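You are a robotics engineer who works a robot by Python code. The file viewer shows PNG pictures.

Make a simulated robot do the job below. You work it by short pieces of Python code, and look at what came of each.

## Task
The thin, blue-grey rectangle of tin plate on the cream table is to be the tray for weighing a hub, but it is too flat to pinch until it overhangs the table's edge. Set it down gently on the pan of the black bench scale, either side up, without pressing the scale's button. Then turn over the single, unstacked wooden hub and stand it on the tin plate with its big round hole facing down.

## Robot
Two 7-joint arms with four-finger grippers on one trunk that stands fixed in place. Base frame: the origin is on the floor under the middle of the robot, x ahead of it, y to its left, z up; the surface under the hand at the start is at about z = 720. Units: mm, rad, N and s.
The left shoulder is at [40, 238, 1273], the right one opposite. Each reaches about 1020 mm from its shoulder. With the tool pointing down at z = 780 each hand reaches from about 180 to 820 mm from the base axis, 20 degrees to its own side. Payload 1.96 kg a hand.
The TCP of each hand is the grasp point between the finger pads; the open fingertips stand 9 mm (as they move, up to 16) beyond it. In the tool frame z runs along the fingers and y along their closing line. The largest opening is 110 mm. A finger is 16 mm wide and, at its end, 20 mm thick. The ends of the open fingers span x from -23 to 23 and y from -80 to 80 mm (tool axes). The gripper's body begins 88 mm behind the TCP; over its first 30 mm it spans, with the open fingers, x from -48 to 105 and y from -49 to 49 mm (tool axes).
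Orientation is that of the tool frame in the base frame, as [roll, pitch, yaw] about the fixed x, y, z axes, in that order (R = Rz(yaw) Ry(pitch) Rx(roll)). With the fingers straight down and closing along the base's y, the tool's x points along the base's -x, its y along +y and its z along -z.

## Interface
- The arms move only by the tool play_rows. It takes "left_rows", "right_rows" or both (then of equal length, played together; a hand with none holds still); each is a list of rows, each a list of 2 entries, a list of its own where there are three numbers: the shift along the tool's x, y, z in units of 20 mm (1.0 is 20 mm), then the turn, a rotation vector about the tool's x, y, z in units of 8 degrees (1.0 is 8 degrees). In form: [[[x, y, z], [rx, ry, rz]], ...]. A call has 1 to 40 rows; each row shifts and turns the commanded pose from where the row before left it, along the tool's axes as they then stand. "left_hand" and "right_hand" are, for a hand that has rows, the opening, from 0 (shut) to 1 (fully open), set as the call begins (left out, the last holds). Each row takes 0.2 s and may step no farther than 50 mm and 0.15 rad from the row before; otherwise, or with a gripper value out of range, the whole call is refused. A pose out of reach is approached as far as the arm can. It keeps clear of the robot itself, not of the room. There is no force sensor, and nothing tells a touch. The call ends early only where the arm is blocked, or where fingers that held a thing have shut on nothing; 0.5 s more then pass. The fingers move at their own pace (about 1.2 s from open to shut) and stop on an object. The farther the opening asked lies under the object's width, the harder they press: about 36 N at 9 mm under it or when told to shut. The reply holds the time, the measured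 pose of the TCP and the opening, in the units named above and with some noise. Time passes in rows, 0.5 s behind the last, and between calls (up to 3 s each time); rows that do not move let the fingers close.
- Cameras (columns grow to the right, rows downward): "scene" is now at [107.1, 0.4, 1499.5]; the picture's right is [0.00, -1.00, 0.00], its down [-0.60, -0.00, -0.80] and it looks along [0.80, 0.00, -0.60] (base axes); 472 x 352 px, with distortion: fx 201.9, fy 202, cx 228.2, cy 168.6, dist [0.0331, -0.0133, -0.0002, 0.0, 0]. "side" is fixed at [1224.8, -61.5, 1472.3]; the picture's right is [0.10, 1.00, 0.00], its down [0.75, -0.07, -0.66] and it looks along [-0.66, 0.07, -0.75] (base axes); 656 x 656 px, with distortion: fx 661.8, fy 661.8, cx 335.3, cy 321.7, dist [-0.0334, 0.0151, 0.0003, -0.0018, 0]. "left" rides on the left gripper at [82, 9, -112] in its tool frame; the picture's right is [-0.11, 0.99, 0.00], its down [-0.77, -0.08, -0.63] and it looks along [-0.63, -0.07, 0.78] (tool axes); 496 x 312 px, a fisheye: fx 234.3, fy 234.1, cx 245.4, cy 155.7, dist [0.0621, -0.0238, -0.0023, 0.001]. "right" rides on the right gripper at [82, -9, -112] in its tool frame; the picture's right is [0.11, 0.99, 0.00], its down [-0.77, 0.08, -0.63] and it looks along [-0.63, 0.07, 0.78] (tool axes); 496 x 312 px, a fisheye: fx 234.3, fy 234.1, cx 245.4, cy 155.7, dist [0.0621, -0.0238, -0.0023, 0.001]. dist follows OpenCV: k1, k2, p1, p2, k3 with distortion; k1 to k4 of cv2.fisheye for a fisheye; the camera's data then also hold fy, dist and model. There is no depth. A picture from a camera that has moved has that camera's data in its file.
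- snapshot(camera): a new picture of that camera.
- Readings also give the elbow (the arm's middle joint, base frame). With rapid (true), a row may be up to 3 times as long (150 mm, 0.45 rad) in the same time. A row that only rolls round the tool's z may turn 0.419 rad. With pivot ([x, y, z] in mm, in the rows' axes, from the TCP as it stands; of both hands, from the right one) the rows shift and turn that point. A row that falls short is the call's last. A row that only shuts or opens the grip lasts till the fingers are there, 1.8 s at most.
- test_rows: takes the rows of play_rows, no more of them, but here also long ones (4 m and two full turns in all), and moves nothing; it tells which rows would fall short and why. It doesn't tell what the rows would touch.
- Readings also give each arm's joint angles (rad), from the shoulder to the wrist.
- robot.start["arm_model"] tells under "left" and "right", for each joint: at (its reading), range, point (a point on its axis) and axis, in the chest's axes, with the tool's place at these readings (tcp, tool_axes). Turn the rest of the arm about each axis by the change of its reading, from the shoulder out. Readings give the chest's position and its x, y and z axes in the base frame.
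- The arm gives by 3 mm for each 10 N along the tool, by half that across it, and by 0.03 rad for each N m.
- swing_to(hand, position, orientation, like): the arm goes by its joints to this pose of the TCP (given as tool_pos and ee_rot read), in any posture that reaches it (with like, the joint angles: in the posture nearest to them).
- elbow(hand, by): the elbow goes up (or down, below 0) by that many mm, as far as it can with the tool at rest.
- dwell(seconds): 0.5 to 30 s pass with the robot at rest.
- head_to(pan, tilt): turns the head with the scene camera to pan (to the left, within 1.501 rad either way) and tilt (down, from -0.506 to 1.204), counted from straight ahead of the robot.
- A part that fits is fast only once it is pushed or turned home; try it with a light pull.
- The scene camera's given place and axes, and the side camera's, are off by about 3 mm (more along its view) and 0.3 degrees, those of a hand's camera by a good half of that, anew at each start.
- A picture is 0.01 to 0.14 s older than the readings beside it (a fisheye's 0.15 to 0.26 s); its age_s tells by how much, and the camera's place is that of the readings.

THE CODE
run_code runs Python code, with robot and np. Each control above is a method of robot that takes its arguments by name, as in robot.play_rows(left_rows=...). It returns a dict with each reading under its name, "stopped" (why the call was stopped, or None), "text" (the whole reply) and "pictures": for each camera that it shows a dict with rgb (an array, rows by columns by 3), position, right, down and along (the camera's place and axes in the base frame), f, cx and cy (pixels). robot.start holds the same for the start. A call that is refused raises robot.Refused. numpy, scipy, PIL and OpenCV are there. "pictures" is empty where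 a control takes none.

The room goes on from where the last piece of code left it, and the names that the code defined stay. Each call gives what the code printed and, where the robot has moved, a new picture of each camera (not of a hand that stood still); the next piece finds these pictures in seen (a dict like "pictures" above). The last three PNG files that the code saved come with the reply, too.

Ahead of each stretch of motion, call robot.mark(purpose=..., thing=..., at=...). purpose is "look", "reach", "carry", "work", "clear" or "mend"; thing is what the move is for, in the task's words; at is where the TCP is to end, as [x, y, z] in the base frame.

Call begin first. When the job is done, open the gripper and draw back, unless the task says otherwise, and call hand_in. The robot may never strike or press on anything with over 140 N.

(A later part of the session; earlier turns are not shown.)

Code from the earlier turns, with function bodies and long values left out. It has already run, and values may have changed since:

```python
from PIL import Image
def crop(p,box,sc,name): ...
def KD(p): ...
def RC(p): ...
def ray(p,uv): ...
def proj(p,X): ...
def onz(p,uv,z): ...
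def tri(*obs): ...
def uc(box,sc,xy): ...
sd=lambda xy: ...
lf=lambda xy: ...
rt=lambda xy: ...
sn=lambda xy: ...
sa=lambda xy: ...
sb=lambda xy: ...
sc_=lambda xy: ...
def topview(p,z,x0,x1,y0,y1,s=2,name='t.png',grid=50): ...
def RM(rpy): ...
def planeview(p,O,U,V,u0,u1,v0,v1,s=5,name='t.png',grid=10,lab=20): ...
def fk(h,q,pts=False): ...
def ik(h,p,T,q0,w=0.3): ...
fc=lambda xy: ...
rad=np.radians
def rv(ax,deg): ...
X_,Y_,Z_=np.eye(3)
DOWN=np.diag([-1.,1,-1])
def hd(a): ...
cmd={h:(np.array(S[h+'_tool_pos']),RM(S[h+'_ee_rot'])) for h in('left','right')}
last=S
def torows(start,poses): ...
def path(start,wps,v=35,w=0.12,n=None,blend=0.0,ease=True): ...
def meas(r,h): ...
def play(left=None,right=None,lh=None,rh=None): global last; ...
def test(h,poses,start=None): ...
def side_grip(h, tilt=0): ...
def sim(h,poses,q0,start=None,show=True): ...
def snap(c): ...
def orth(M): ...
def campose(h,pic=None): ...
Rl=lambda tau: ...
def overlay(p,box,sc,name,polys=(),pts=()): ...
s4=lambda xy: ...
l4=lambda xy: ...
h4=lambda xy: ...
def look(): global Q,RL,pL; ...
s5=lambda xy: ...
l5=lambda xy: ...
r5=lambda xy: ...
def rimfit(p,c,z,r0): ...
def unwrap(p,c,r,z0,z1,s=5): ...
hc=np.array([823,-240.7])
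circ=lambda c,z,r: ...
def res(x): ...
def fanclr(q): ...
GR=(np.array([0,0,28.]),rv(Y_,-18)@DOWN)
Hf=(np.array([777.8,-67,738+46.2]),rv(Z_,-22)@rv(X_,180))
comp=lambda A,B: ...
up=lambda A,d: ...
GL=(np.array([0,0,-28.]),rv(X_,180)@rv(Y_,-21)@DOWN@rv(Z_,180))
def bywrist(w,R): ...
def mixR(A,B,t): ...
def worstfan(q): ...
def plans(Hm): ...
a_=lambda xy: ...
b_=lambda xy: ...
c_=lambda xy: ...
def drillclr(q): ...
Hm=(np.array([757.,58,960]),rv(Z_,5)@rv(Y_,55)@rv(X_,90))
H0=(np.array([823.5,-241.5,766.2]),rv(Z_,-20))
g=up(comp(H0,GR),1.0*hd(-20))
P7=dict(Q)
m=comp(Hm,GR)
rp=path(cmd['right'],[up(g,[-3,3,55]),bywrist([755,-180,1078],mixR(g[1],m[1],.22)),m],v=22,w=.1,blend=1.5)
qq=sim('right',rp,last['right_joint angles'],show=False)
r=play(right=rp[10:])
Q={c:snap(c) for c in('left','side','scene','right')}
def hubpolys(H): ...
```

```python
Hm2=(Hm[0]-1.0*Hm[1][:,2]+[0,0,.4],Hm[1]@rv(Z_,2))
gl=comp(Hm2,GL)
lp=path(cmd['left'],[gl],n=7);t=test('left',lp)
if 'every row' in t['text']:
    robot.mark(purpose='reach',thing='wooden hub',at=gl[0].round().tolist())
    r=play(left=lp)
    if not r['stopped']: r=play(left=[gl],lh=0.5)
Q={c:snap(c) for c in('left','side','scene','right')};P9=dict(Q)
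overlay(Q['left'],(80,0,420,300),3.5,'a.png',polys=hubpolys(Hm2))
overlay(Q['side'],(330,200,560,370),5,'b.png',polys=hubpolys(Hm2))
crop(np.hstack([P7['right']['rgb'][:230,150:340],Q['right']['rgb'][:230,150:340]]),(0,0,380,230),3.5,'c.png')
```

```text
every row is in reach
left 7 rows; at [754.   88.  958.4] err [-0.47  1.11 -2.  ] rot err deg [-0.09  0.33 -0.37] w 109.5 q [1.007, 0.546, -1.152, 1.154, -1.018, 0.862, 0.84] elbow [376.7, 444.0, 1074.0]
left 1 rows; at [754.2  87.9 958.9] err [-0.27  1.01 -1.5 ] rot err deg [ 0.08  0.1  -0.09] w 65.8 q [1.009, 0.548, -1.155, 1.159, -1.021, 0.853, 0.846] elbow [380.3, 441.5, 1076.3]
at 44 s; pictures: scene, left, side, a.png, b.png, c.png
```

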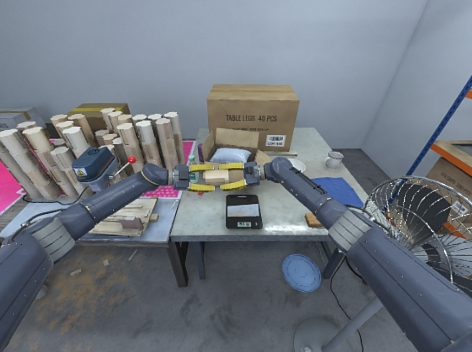

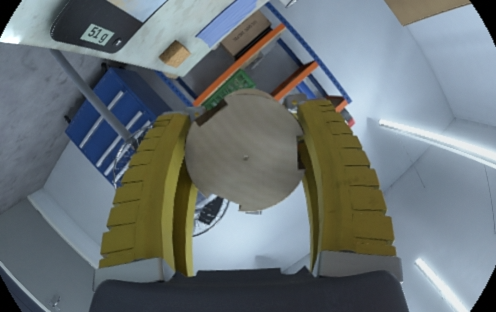

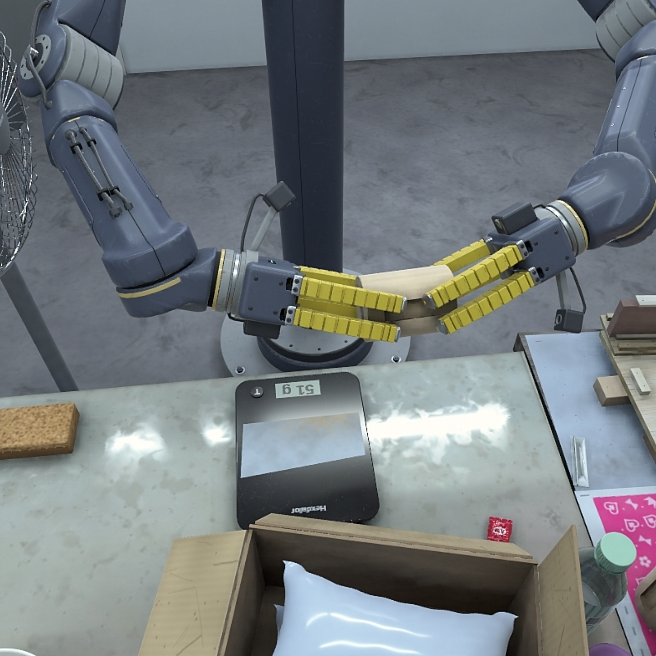

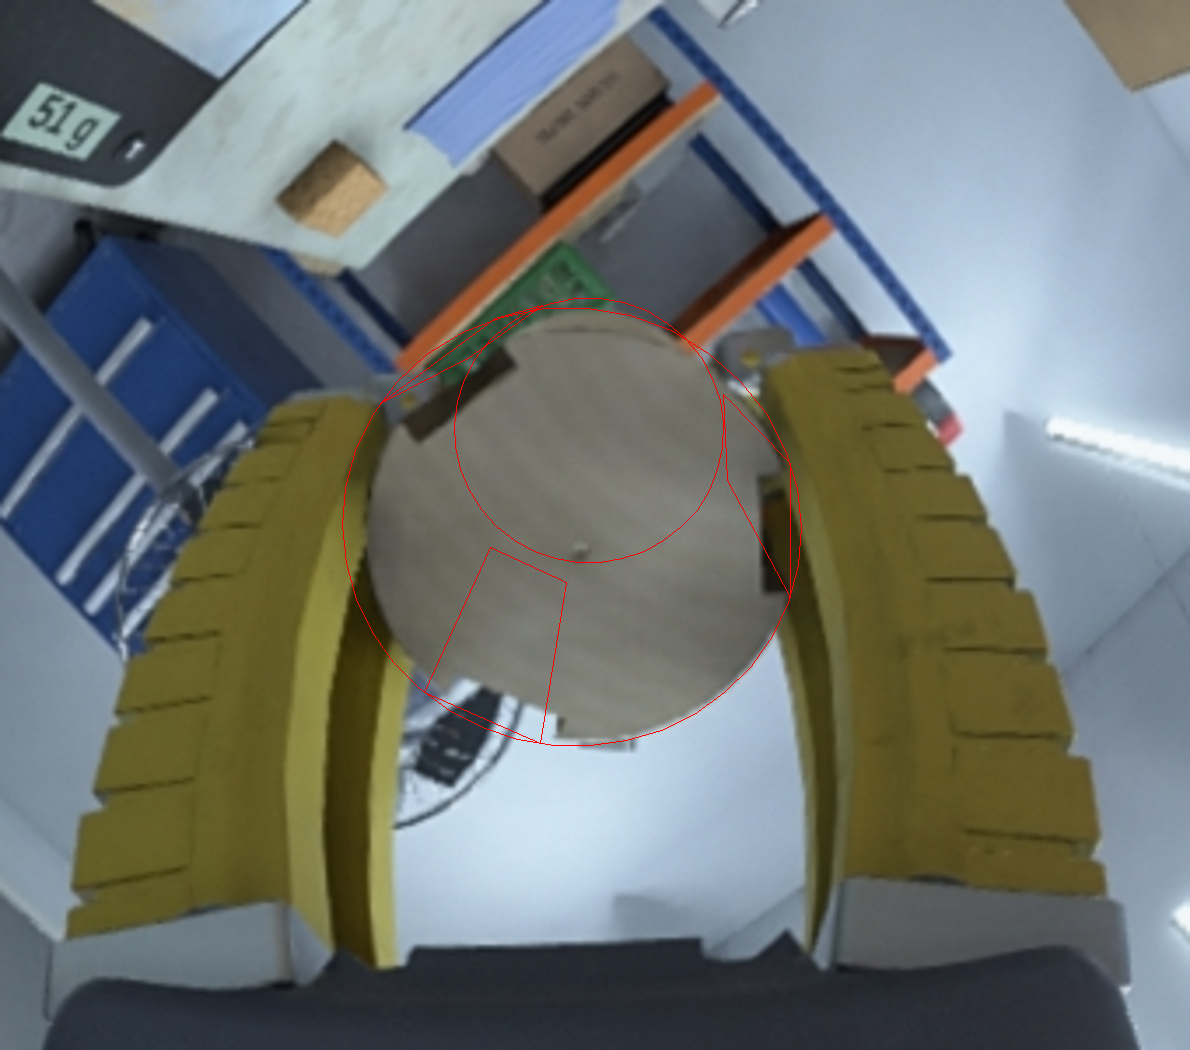

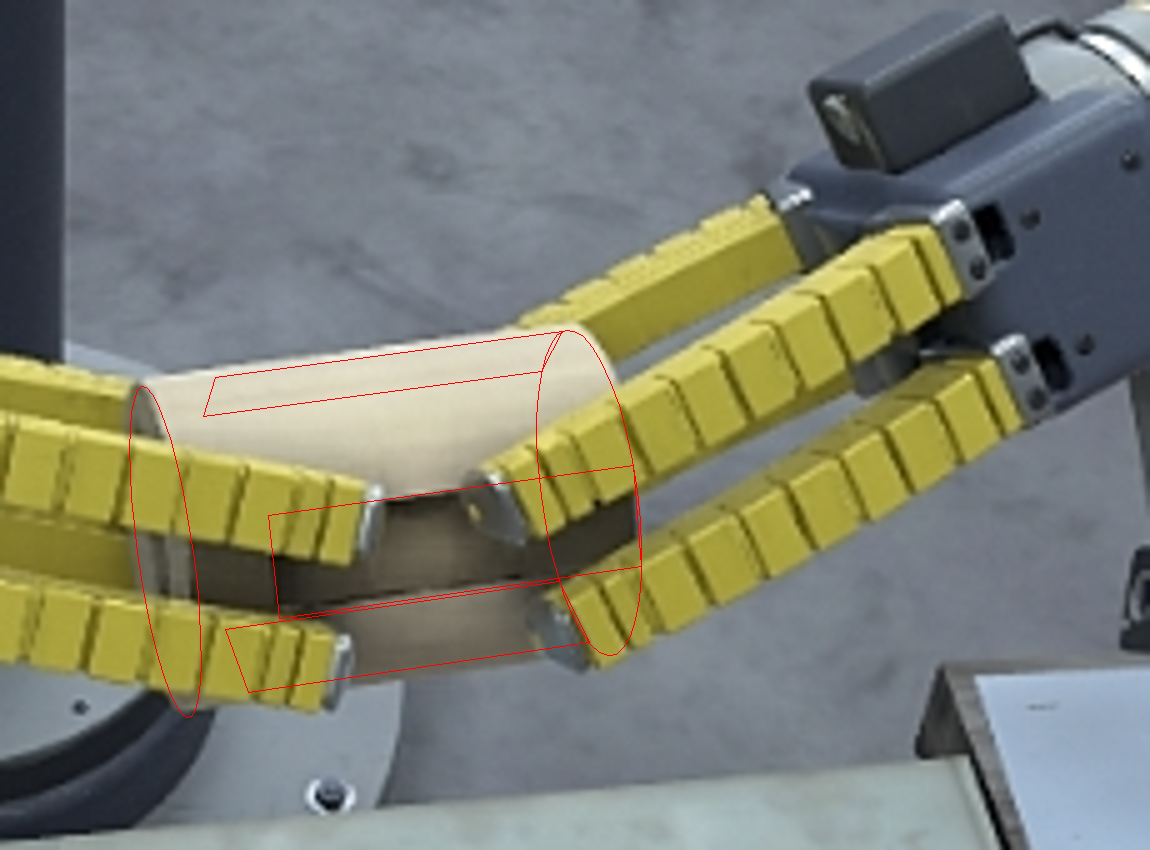

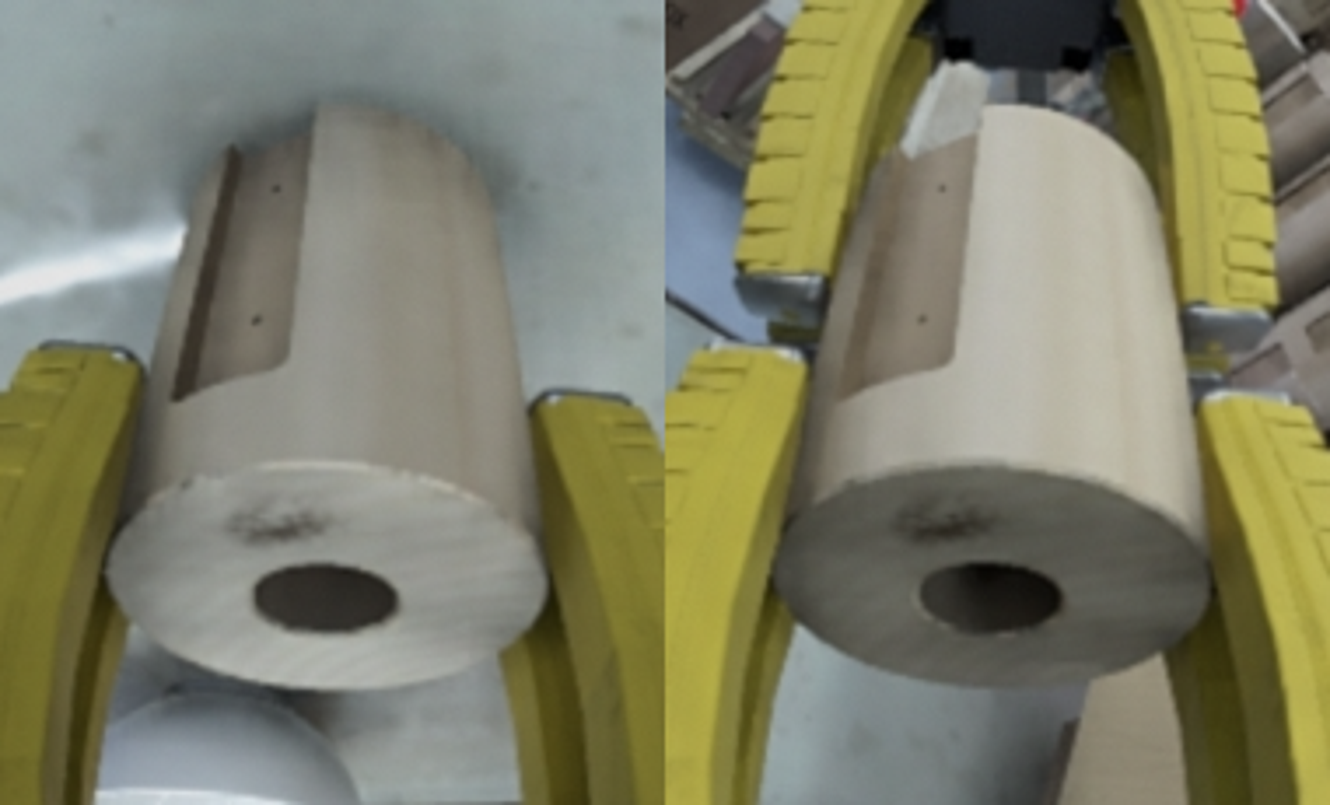

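```python
park=(np.array([785,-255,925.]),rv(Z_,35)@DOWN)
robot.mark(purpose='clear',thing='wooden hub',at=park[0].tolist())
r=play(right=[cmd['right']],rh=0.88)
Q={c:snap(c) for c in('left','side','scene','right')};P10=dict(Q)
print(r['left_width'],r['left_tool_pos'],campose('left')[0],fk('left',r['left_joint angles'])[0])
crop(np.hstack([P9['left']['rgb'][60:230,150:340],Q['left']['rgb'][60:230,150:340]]),(0,0,380,170),3.5,'c.png')
overlay(Q['side'],(330,200,560,370),5,'b.png',polys=hubpolys(Hm2))
overlay(Q['right'],(130,0,370,220),5,'a.png',polys=hubpolys(Hm2))
back=up(cmd['right'],45*Hm[1][:,2]+[6,0,6])
rp=path(cmd['right'],[back,bywrist([750,-245,1100],mixR(m[1],park[1],.5)),park],v=25,w=.11,blend=1)
qq=sim('right',rp,last['right_joint angles'],show=False);print(len(rp),np.array([fanclr(q) for q in qq]).round(),np.array([worstfan(q) for q in qq]).round(),qq[-1],np.max(qq,axis=0),np.min(qq,axis=0))
```

```text
right 1 rows; at [760.4  29.9 961.3] err [ 0.96 -0.21  1.3 ] rot err deg [-0.15 -0.19  0.27] w 97.3 q [1.005, 0.234, -0.93, 0.848, 2.482, -1.218, 1.374] elbow [417.7, -317.1, 1056.5]
65.8 [755.1, 86.7, 957.9] [755.43  87.65 958.63] [754.52  87.4  959.18]
23 [63. 57. 50. 46. 44. 41. 38. 34. 29. 23. 17. 11. 11. 17. 23. 29. 34. 37.
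 39. 38. 36. 33. 31.] [41. 35. 29. 27. 26. 24. 22. 20. 16. 12.  6.  1.  2. 10. 19. 27. 33. 37.
 39. 38. 36. 33. 31.] [ 1.31  0.34 -1.24  0.76  1.83 -1.88  0.37] [ 1.31  0.37 -0.91  0.91  2.54 -1.23  1.37] [ 1.01  0.24 -1.24  0.73  1.83 -1.98  0.37]
at 45 s; pictures: scene, right, side, c.png, b.png, a.png
```

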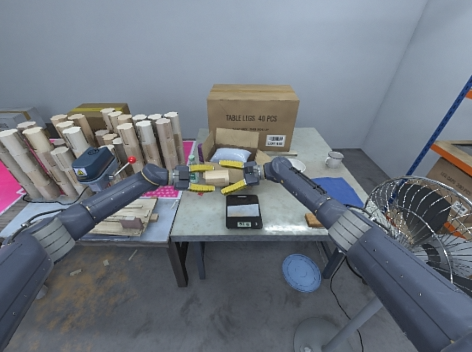

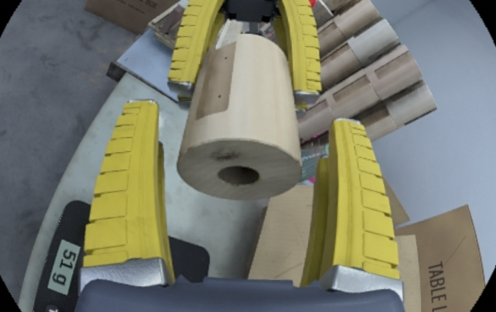

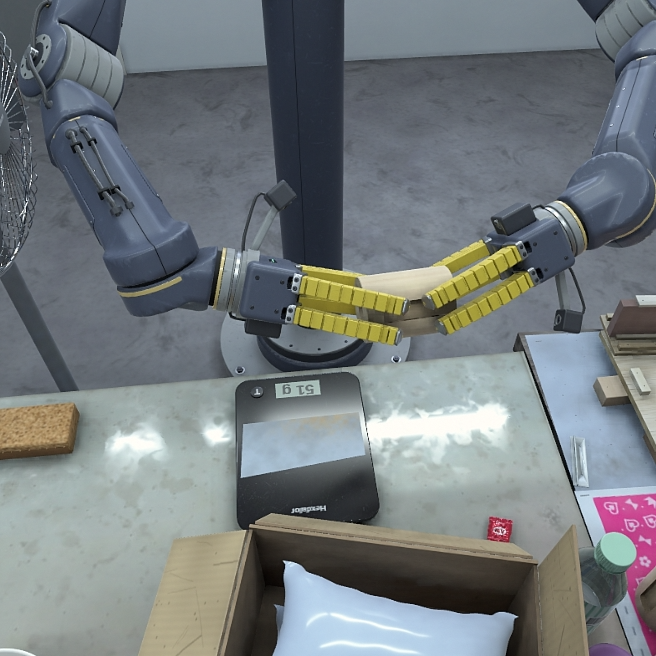

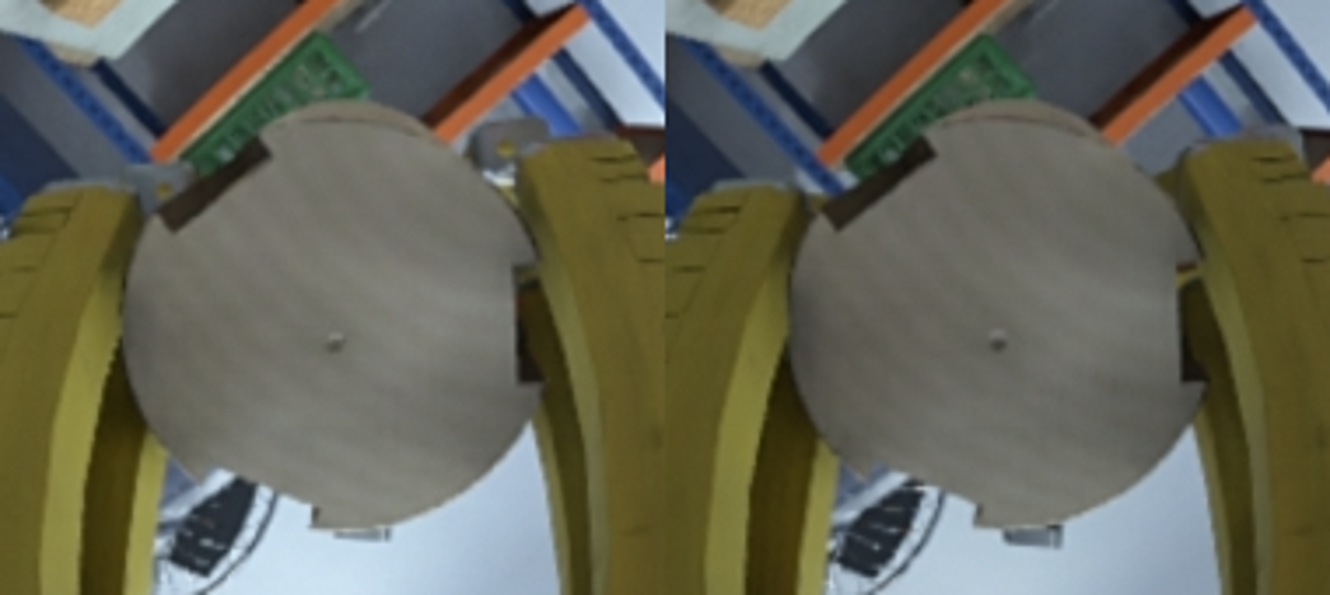

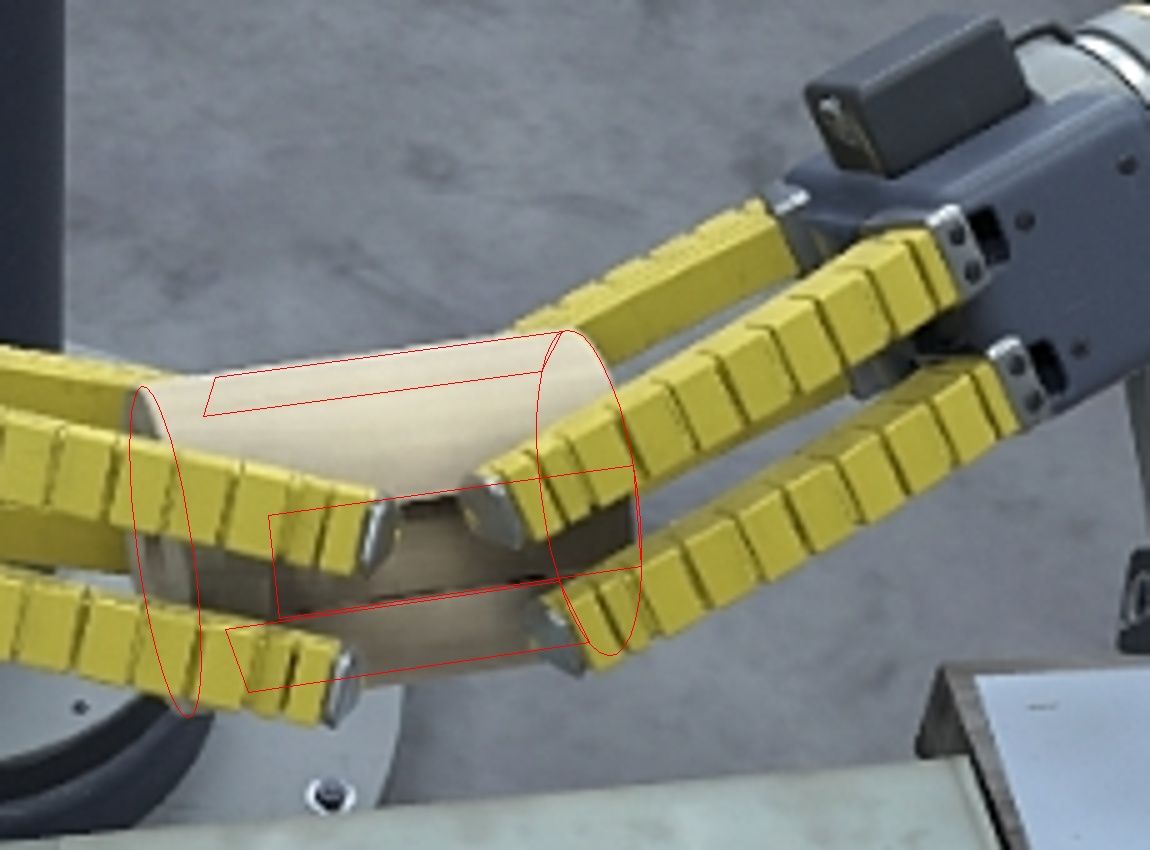

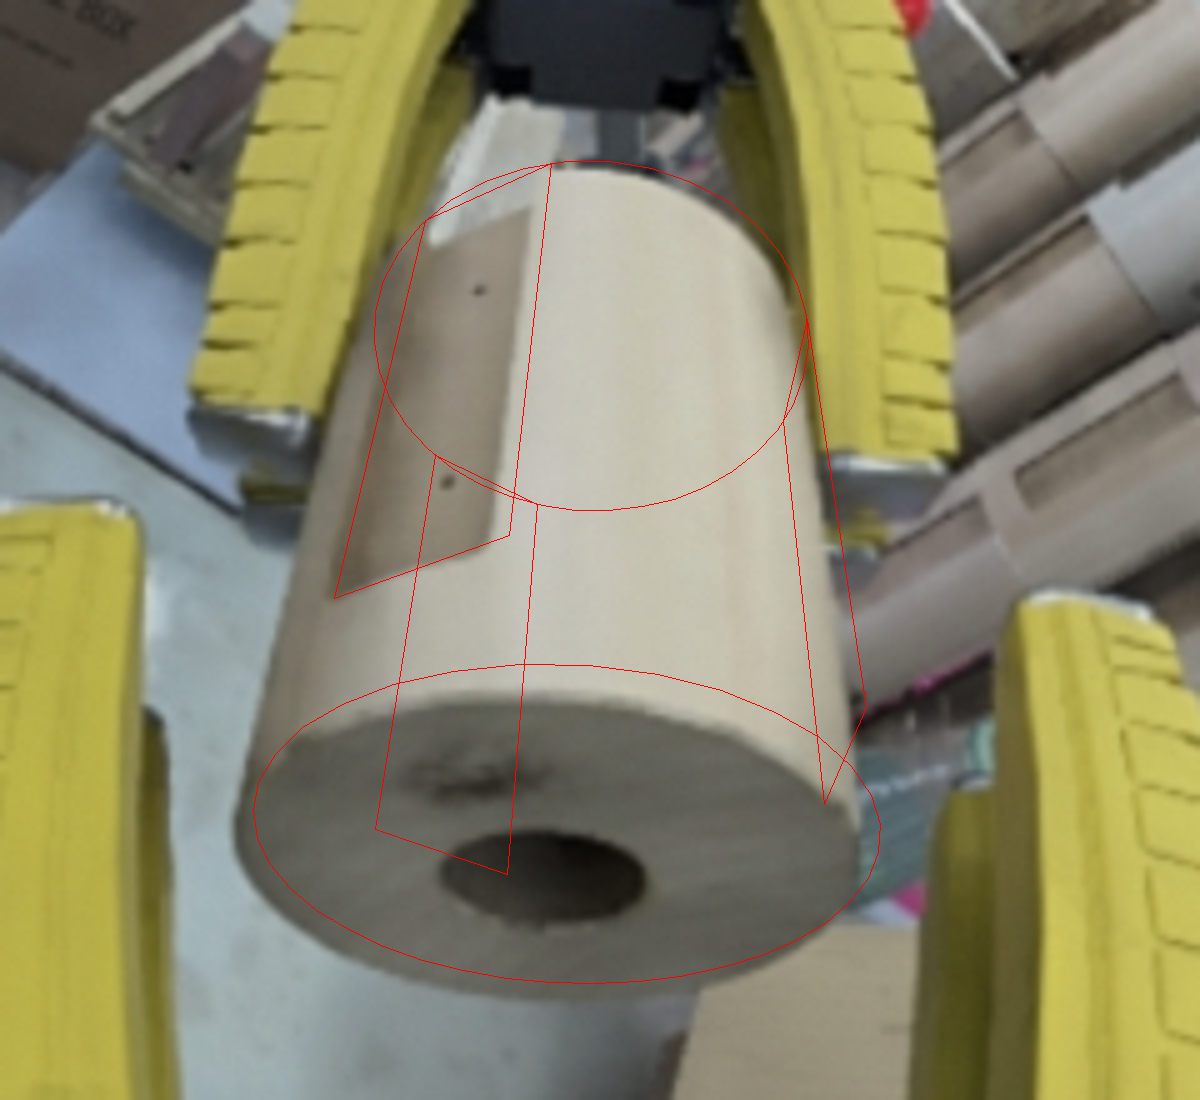

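```python
park=bywrist([798,-232,1140],rv(X_,-6)@rv(Z_,35)@DOWN);print(park[0])
back=up(cmd['right'],42*Hm[1][:,2]+[5,0,0])
N=24
rp=path(cmd['right'],[back,bywrist([765,-215,1050],mixR(m[1],park[1],.15)),bywrist([788,-215,1095],mixR(m[1],park[1],.55)),park],v=25,w=.11,blend=1,n=N)
qq=sim('right',rp,last['right_joint angles'],show=False);print(np.array([fanclr(q) for q in qq]).round(),np.array([worstfan(q) for q in qq]).round(),np.max(qq,axis=0),np.min(qq,axis=0))
GL2=(GL[0]+[0,0,-2.5],GL[1])
inv=lambda A:(-A[1].T@A[0],A[1].T)
pre=up(comp(Hf,GL2),[0,0,22])
lp=[cmd['left']]*3+path(cmd['left'],[(pre[0]+[0,15,40],mixR(gl[1],pre[1],.9)),pre],v=22,w=.1,blend=1.5,n=N-3)
ql=sim('left',lp,last['left_joint angles'],show=False);print(min(drillclr(q) for q in ql),ql[-1])
from scipy.spatial.distance import cdist
HP=np.array([[x,s*y,z] for x in(-23,23) for s in(-1,1) for y,z in((75,5),(52,12),(65,-25),(58,-55),(48,-88),(48,-140))]+[[105,0,-100],[80,0,-90],[-48,0,-100]])
print([int(cdist(HP@b[1].T+b[0],np.vstack([HP@a[1].T+a[0]]+hubpolys(comp(a,inv(GL2))))).min()) for a,b in zip(lp,rp)])
print([int(np.vstack(hubpolys(comp(a,inv(GL2))))[:,2].min()) for a in lp])
print([(lambda W:W[W[:,0].argmax()].round().tolist())(HP@b[1].T+b[0]) for b in rp[::3]])
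print([(lambda W:W[W[:,0].argmax()].round().tolist())(HP@b[1].T+b[0]) for b in lp[2::3]])
print(robot.test_rows(left_rows=torows(cmd['left'],lp),right_rows=torows(cmd['right'],rp))['text'])
```

```text
[ 798.   -255.83  913.25]
[ 63.  58.  55.  57.  63.  68.  73.  78.  83.  86.  88.  87.  84.  84.
  88.  96. 101. 104. 103.  99.  91.  82.  75.  71.] [ 42.  36.  34.  38.  46.  53.  60.  67.  74.  79.  82.  82.  79.  80.
  86.  94. 101. 104. 103.  99.  91.  82.  75.  71.] [ 1.35  0.26 -0.92  0.83  2.53 -1.23  1.37] [ 1.01  0.17 -1.38  0.46  1.81 -1.97  0.31]
105.813185020746 [ 1.39 -0.06 -1.97  0.79 -1.91  0.99  0.33]
[24, 21, 19, 19, 19, 17, 19, 20, 22, 19, 14, 12, 6, 2, 9, 12, 16, 18, 24, 23, 30, 42, 53, 60]
[925, 925, 925, 922, 915, 905, 895, 885, 875, 866, 857, 848, 840, 832, 825, 818, 812, 807, 802, 798, 789, 778, 766, 760]
[[836.0, 27.0, 984.0], [834.0, 2.0, 985.0], [811.0, 11.0, 981.0], [810.0, -130.0, 1040.0], [803.0, -147.0, 976.0], [815.0, -165.0, 989.0], [830.0, -186.0, 1002.0], [849.0, -291.0, 907.0]]
[[828.0, 97.0, 987.0], [828.0, 68.0, 985.0], [830.0, 173.0, 947.0], [850.0, 129.0, 970.0], [860.0, 76.0, 989.0], [860.0, 15.0, 1001.0], [849.0, -48.0, 997.0], [835.0, -90.0, 968.0]]
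every row is in reach
at 45 s; pictures: scene, side
```

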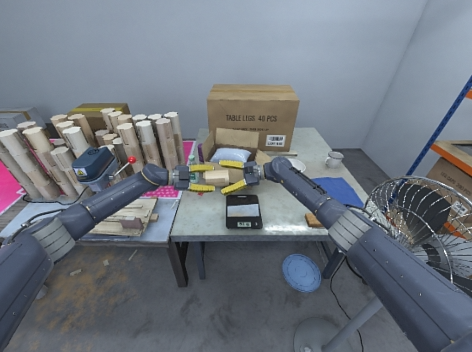

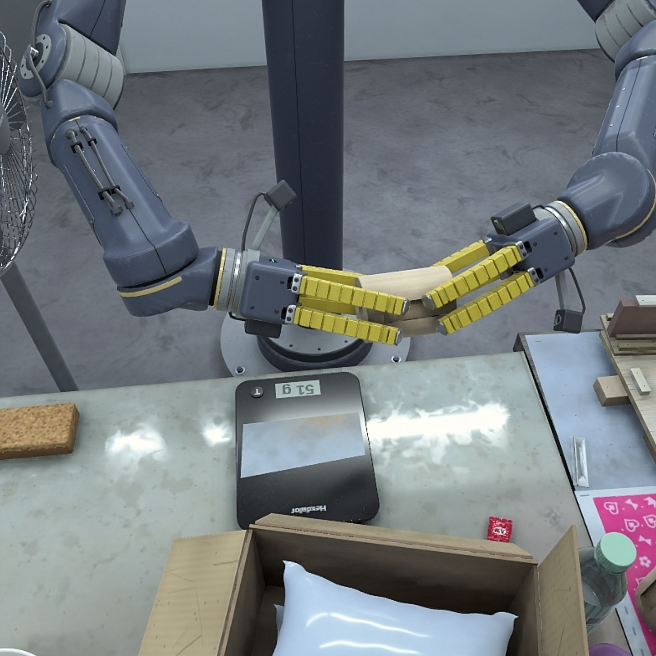

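```python
back=up(cmd['right'],48*Hm[1][:,2]+[6,0,0])
rp=path(cmd['right'],[back,bywrist([768,-232,1050],mixR(m[1],park[1],.15)),bywrist([788,-228,1095],mixR(m[1],park[1],.55)),park],v=25,w=.13,blend=1,n=19)
qq=sim('right',rp,last['right_joint angles'],show=False);print(np.array([fanclr(q) for q in qq]).round(),np.array([worstfan(q) for q in qq]).round())
lp=[cmd['left']]*10+path(cmd['left'],[(pre[0]+[0,15,40],mixR(gl[1],pre[1],.9)),pre],v=22,w=.1,blend=1.5,n=20)
rp=rp+[rp[-1]]*(len(lp)-len(rp))
print([int(cdist(HP@b[1].T+b[0],np.vstack([HP@a[1].T+a[0]]+hubpolys(comp(a,inv(GL2))))).min()) for a,b in zip(lp,rp)])
print(max(np.linalg.norm(x[1])*rad(8) for x in torows(cmd['right'],rp)+torows(cmd['left'],lp)))
print(robot.test_rows(left_rows=torows(cmd['left'],lp),right_rows=torows(cmd['right'],rp))['text'])
```

```text
[ 63.  57.  53.  56.  62.  68.  75.  80.  82.  79.  77.  82.  92.  99.
 100.  94.  84.  76.  71.] [ 41.  35.  33.  38.  46.  56.  65.  73.  76.  74.  73.  79.  91.  99.
 100.  94.  84.  76.  71.]
[24, 21, 20, 14, 7, 11, 14, 22, 31, 40, 51, 65, 76, 81, 87, 98, 111, 118, 120, 115, 112, 111, 101, 91, 79, 66, 56, 55, 58, 60]
0.13621857117499253
every row is in reach
at 45 s; pictures: scene, side
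```

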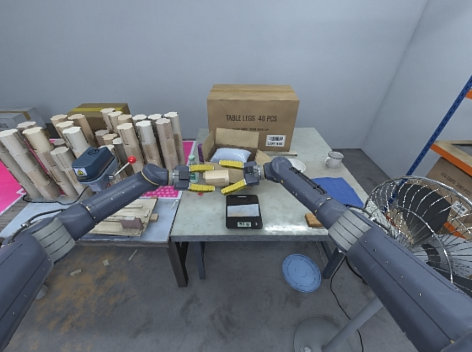

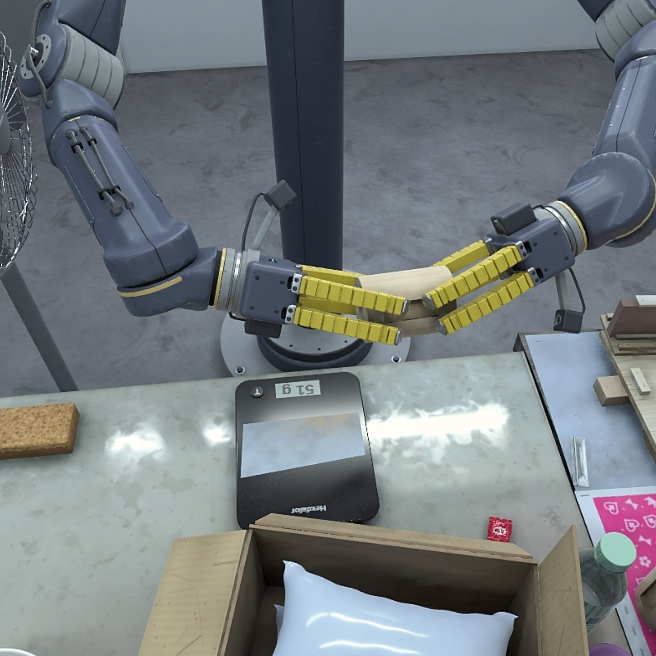

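```python
bl=up(cmd['left'],-16*Hm[1][:,2])
lp=path(cmd['left'],[bl],n=4)+[bl]*4+path(bl,[(pre[0]+[0,15,40],mixR(gl[1],pre[1],.9)),pre],v=22,w=.1,blend=1.5,n=20)
rp=rp[:len(lp)]
gap=[int(cdist(HP@b[1].T+b[0],np.vstack([HP@a[1].T+a[0]]+hubpolys(comp(a,inv(GL2))))).min()) for a,b in zip(lp,rp)];print(gap)
if min(gap)>=15:
    robot.mark(purpose='clear',thing='wooden hub',at=park[0].round().tolist())
    r=play(left=lp[:8],right=rp[:8]);print(fanclr(r['right_joint angles']))
    if not r['stopped']:
        robot.mark(purpose='carry',thing='wooden hub',at=comp(Hf,GL2)[0].round().tolist())
        r=play(left=lp[8:],right=rp[8:]);print(fanclr(r['right_joint angles']))
    Q={c:snap(c) for c in('left','side','scene','right')};P11=dict(Q)
    Hn=comp(cmd['left'],inv(GL2));print(Hn[0],campose('left')[0],fk('left',r['left_joint angles'])[0])
    overlay(Q['side'],(220,330,400,520),6,'a.png',polys=hubpolys(Hn)[:2])
    overlay(Q['right'],(250,0,496,220),5,'b.png',polys=hubpolys(Hn)[:2])
    crop(np.hstack([P10['left']['rgb'][60:230,150:340],Q['left']['rgb'][60:230,150:340]]),(0,0,380,170),3.5,'c.png')
```

```text
[23, 17, 26, 25, 21, 26, 30, 38, 43, 47, 52, 57, 60, 66, 76, 89, 104, 114, 118, 116, 105, 94, 81, 67, 57, 55, 58, 60]
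left 8 rows; at [753.4 102.5 960.1] err [ 0.32 -0.33 -0.3 ] rot err deg [0.21 0.06 0.12] w 65.8 q [1.005, 0.571, -1.148, 1.162, -1.016, 0.871, 0.831] elbow [375.4, 451.9, 1075.6]
right 8 rows; at [741.1 -67.1 933.4] err [-0.68 -0.    1.17] rot err deg [-0.1  -0.03 -0.06] w 97.3 q [1.178, 0.208, -0.984, 0.567, 2.431, -1.841, 1.161] elbow [448.4, -300.7, 1121.6]
79.35581625052248
left 20 rows; at [779.3 -66.7 835.9] err [ 1.5  0.3 -0.8] rot err deg [-0.25  0.19  0.11] w 65.8 q [1.384, -0.058, -1.965, 0.789, -1.911, 0.997, 0.325] elbow [467.5, 182.1, 1180.2]
right 20 rows; at [ 799.3 -256.1  915.3] err [ 1.3  -0.27  2.05] rot err deg [ 0.11 -0.13 -0.04] w 97.3 q [1.328, 0.251, -1.297, 0.614, 1.754, -1.857, 0.326] elbow [463.9, -318.6, 1179.5]
69.46929535459282
[777.8 -67.  806.2] [779.81 -68.11 836.71] [776.91 -66.82 835.44]
at 52 s; pictures: scene, right, left, side, a.png, b.png, c.png
```

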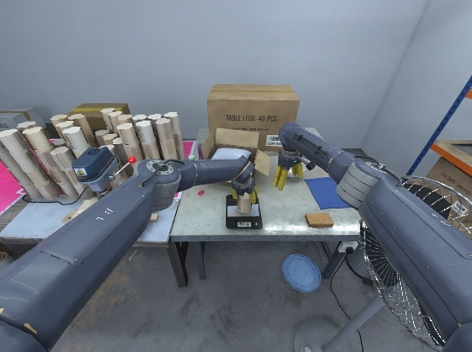

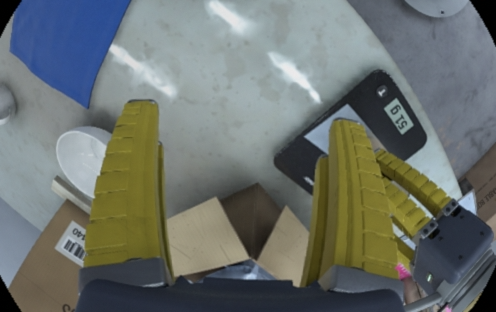

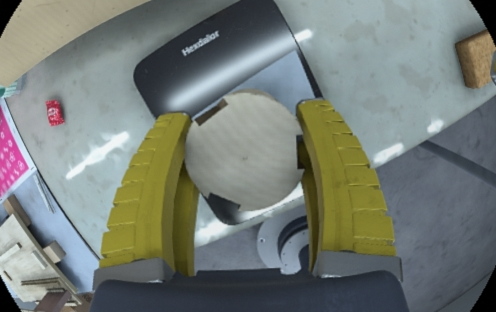

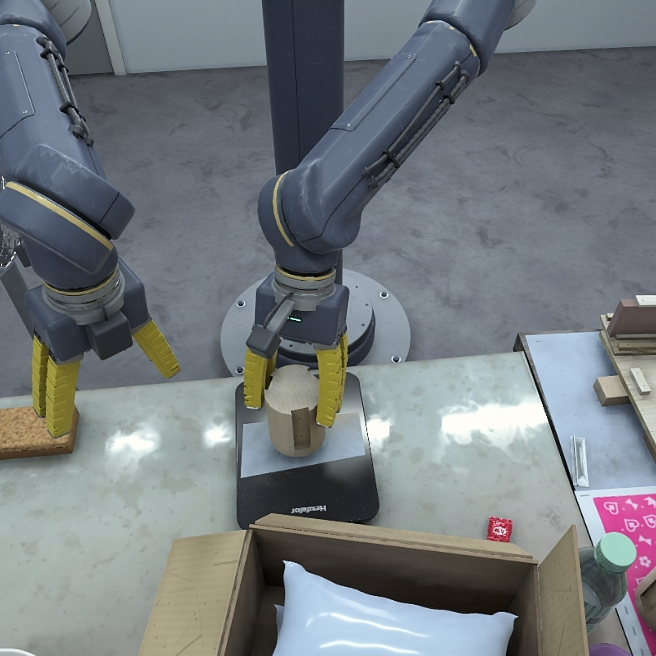

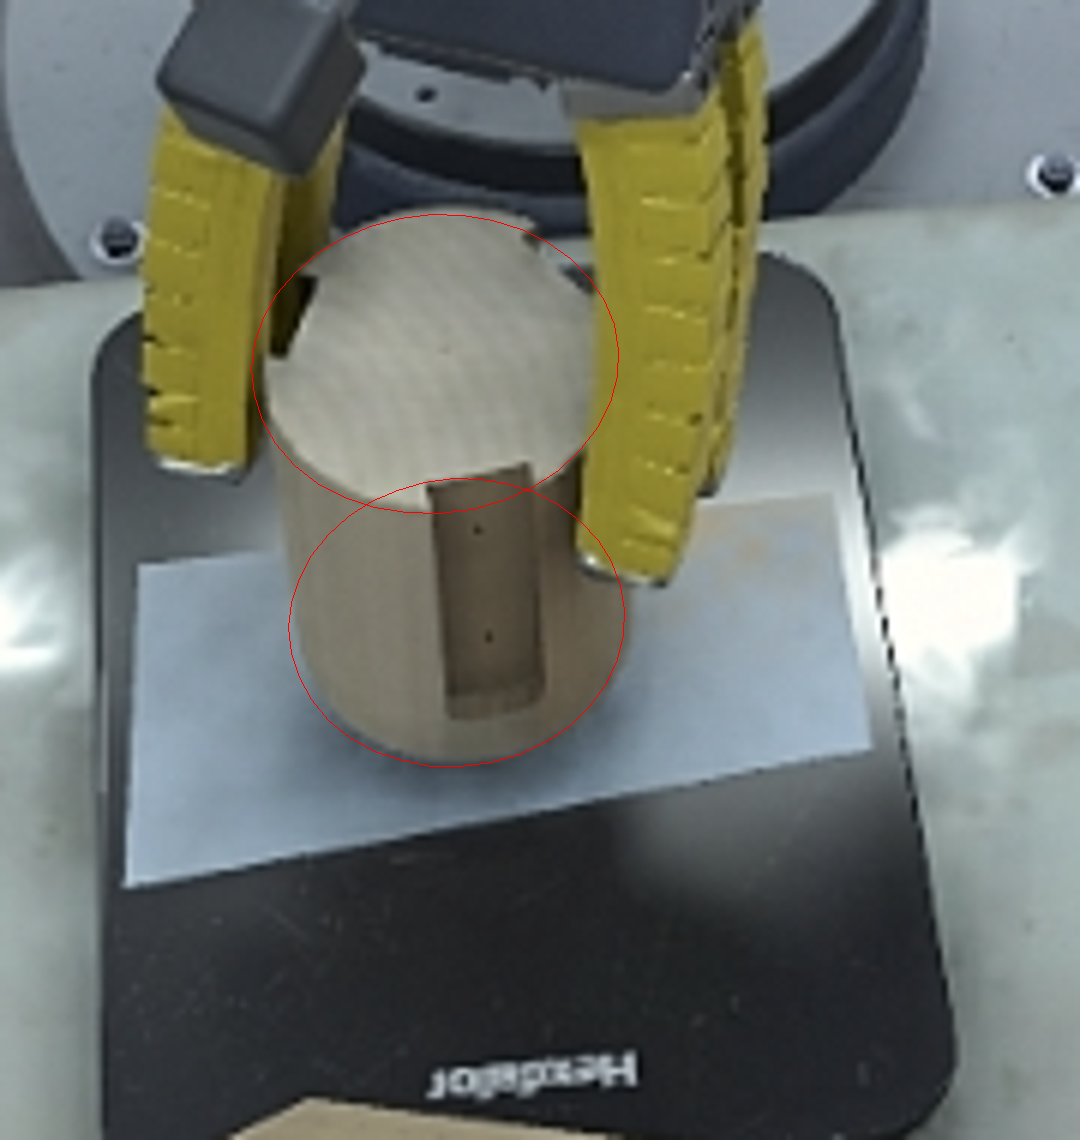

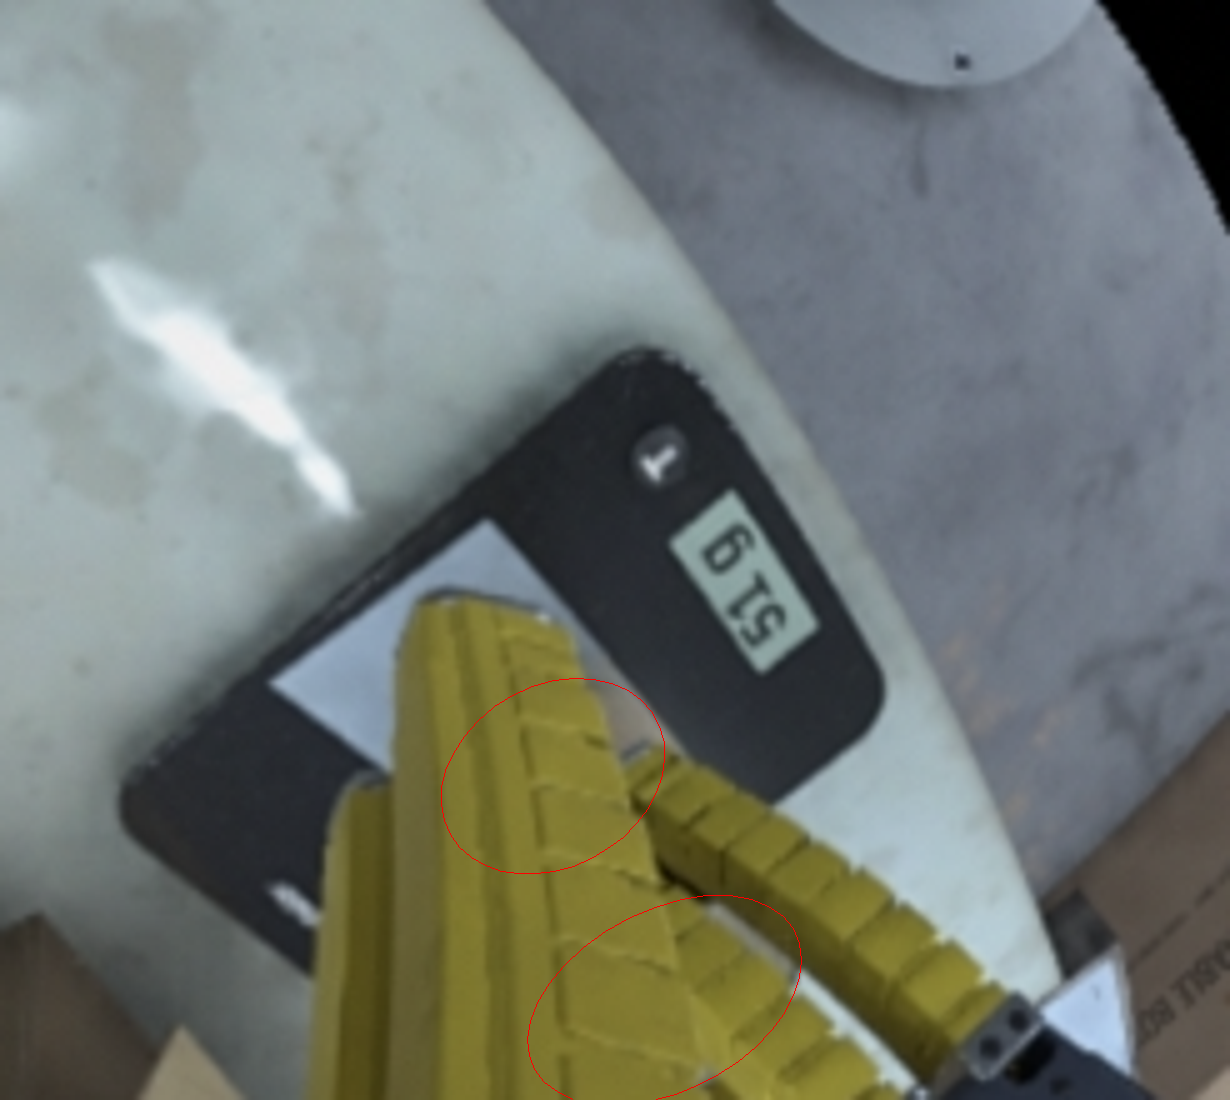

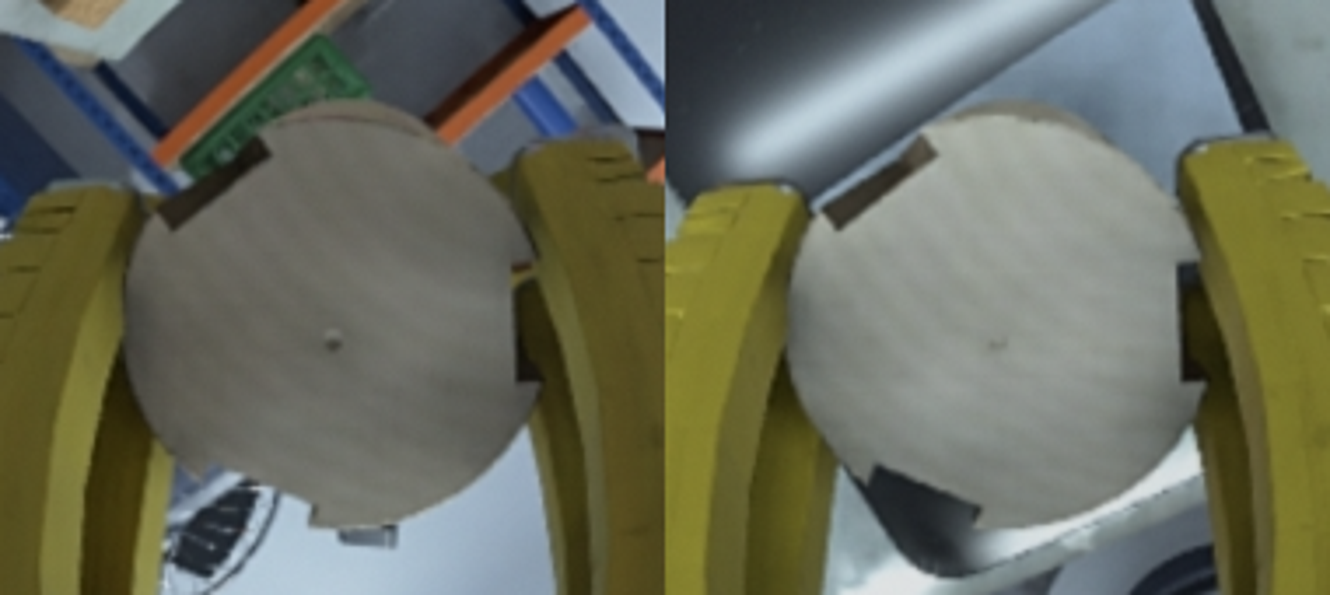

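```python
b0,Rf=cmd['left'][0].copy(),cmd['left'][1]
r=play(left=[(b0+d,Rf) for d in np.array([[.3,-1,-4],[.7,-2.5,-11],[.8,-3,-16],[.8,-3,-19],[.8,-3,-20.5],[.8,-3,-21.5]])])
def look2():
    global Q
    Q={c:snap(c) for c in('left','side','scene','right')}
    Hn=comp(cmd['left'],inv(GL2));print(Hn[0],campose('left')[0],fk('left',last['left_joint angles'])[0])
    crop(Q['side'],(220,330,400,520),6,'a.png')
    Image.fromarray(Q['right']['rgb'][60:190,290:440]).resize((900,780),Image.BICUBIC).rotate(-122,Image.BICUBIC).save('b.png')
look2()
```

```text
left 6 rows; at [778.8 -69.6 816.2] err [0.2 0.4 1. ] rot err deg [-0.15  0.15  0.15] w 65.8 q [1.344, -0.086, -1.962, 0.717, -1.906, 0.976, 0.295] elbow [466.6, 170.8, 1162.1]
[778.6 -70.  784.7] [779.22 -69.87 816.58] [778.47 -69.09 815.33]
at 53 s; pictures: scene, left, side, a.png, b.png
```

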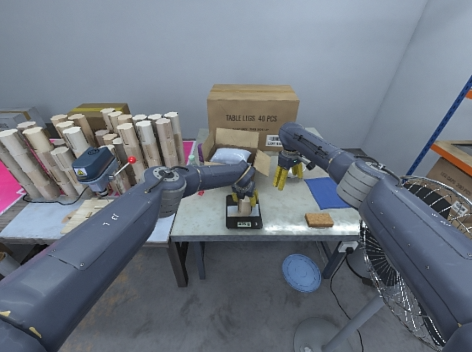

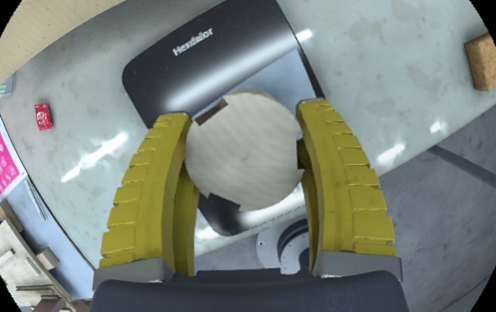

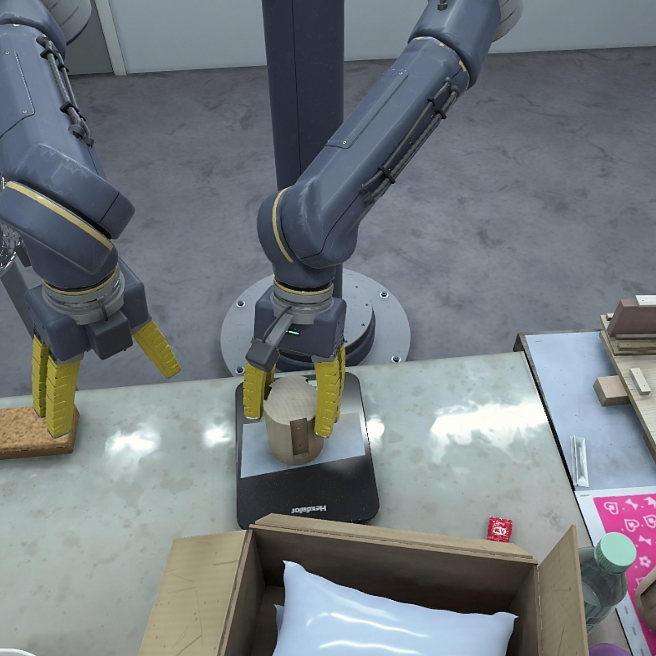

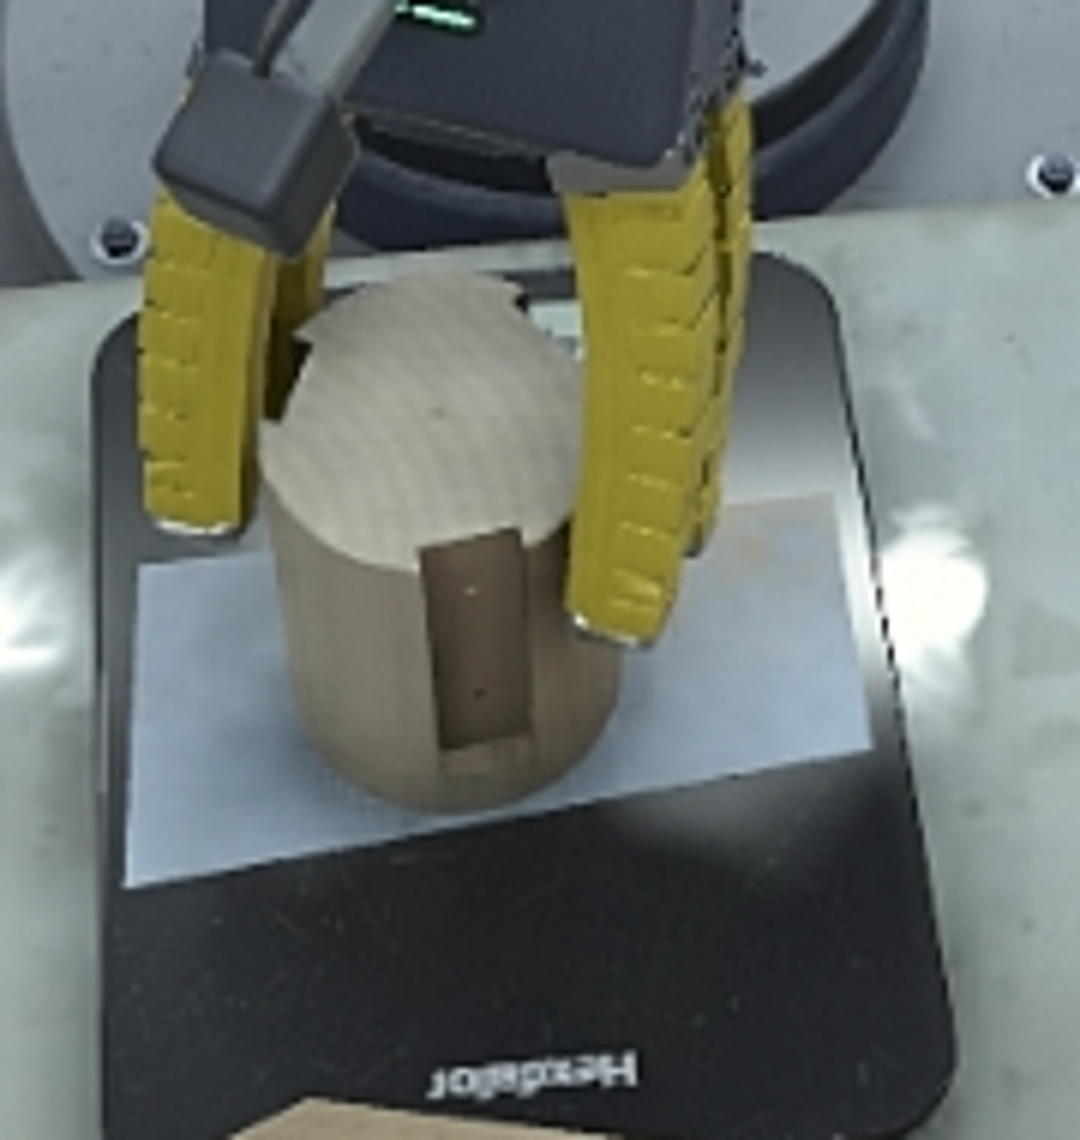

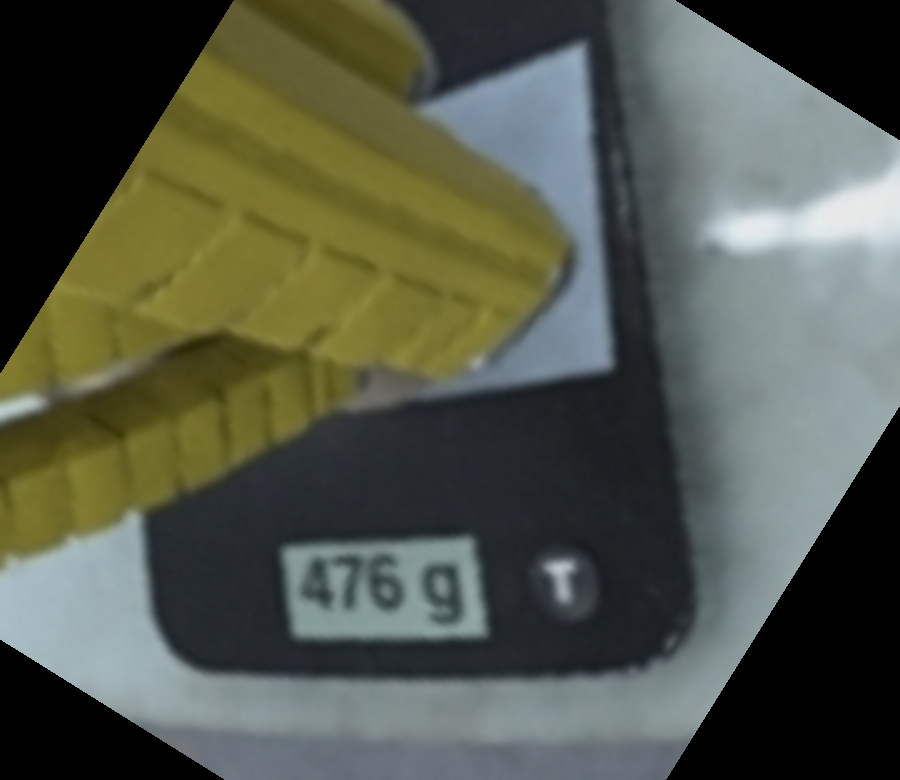

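```python
a=dict(Q['side']);a['rgb']=np.mean([snap('side')['rgb'] for i in range(3)],0).astype(np.uint8)
topview(a,738,720,840,-150,30,7,'a.png',grid=10)
topview(Q['right'],738,700,840,-160,20,7,'b.png',grid=10);
```

```text
at 53 s; pictures: a.png, b.png
```

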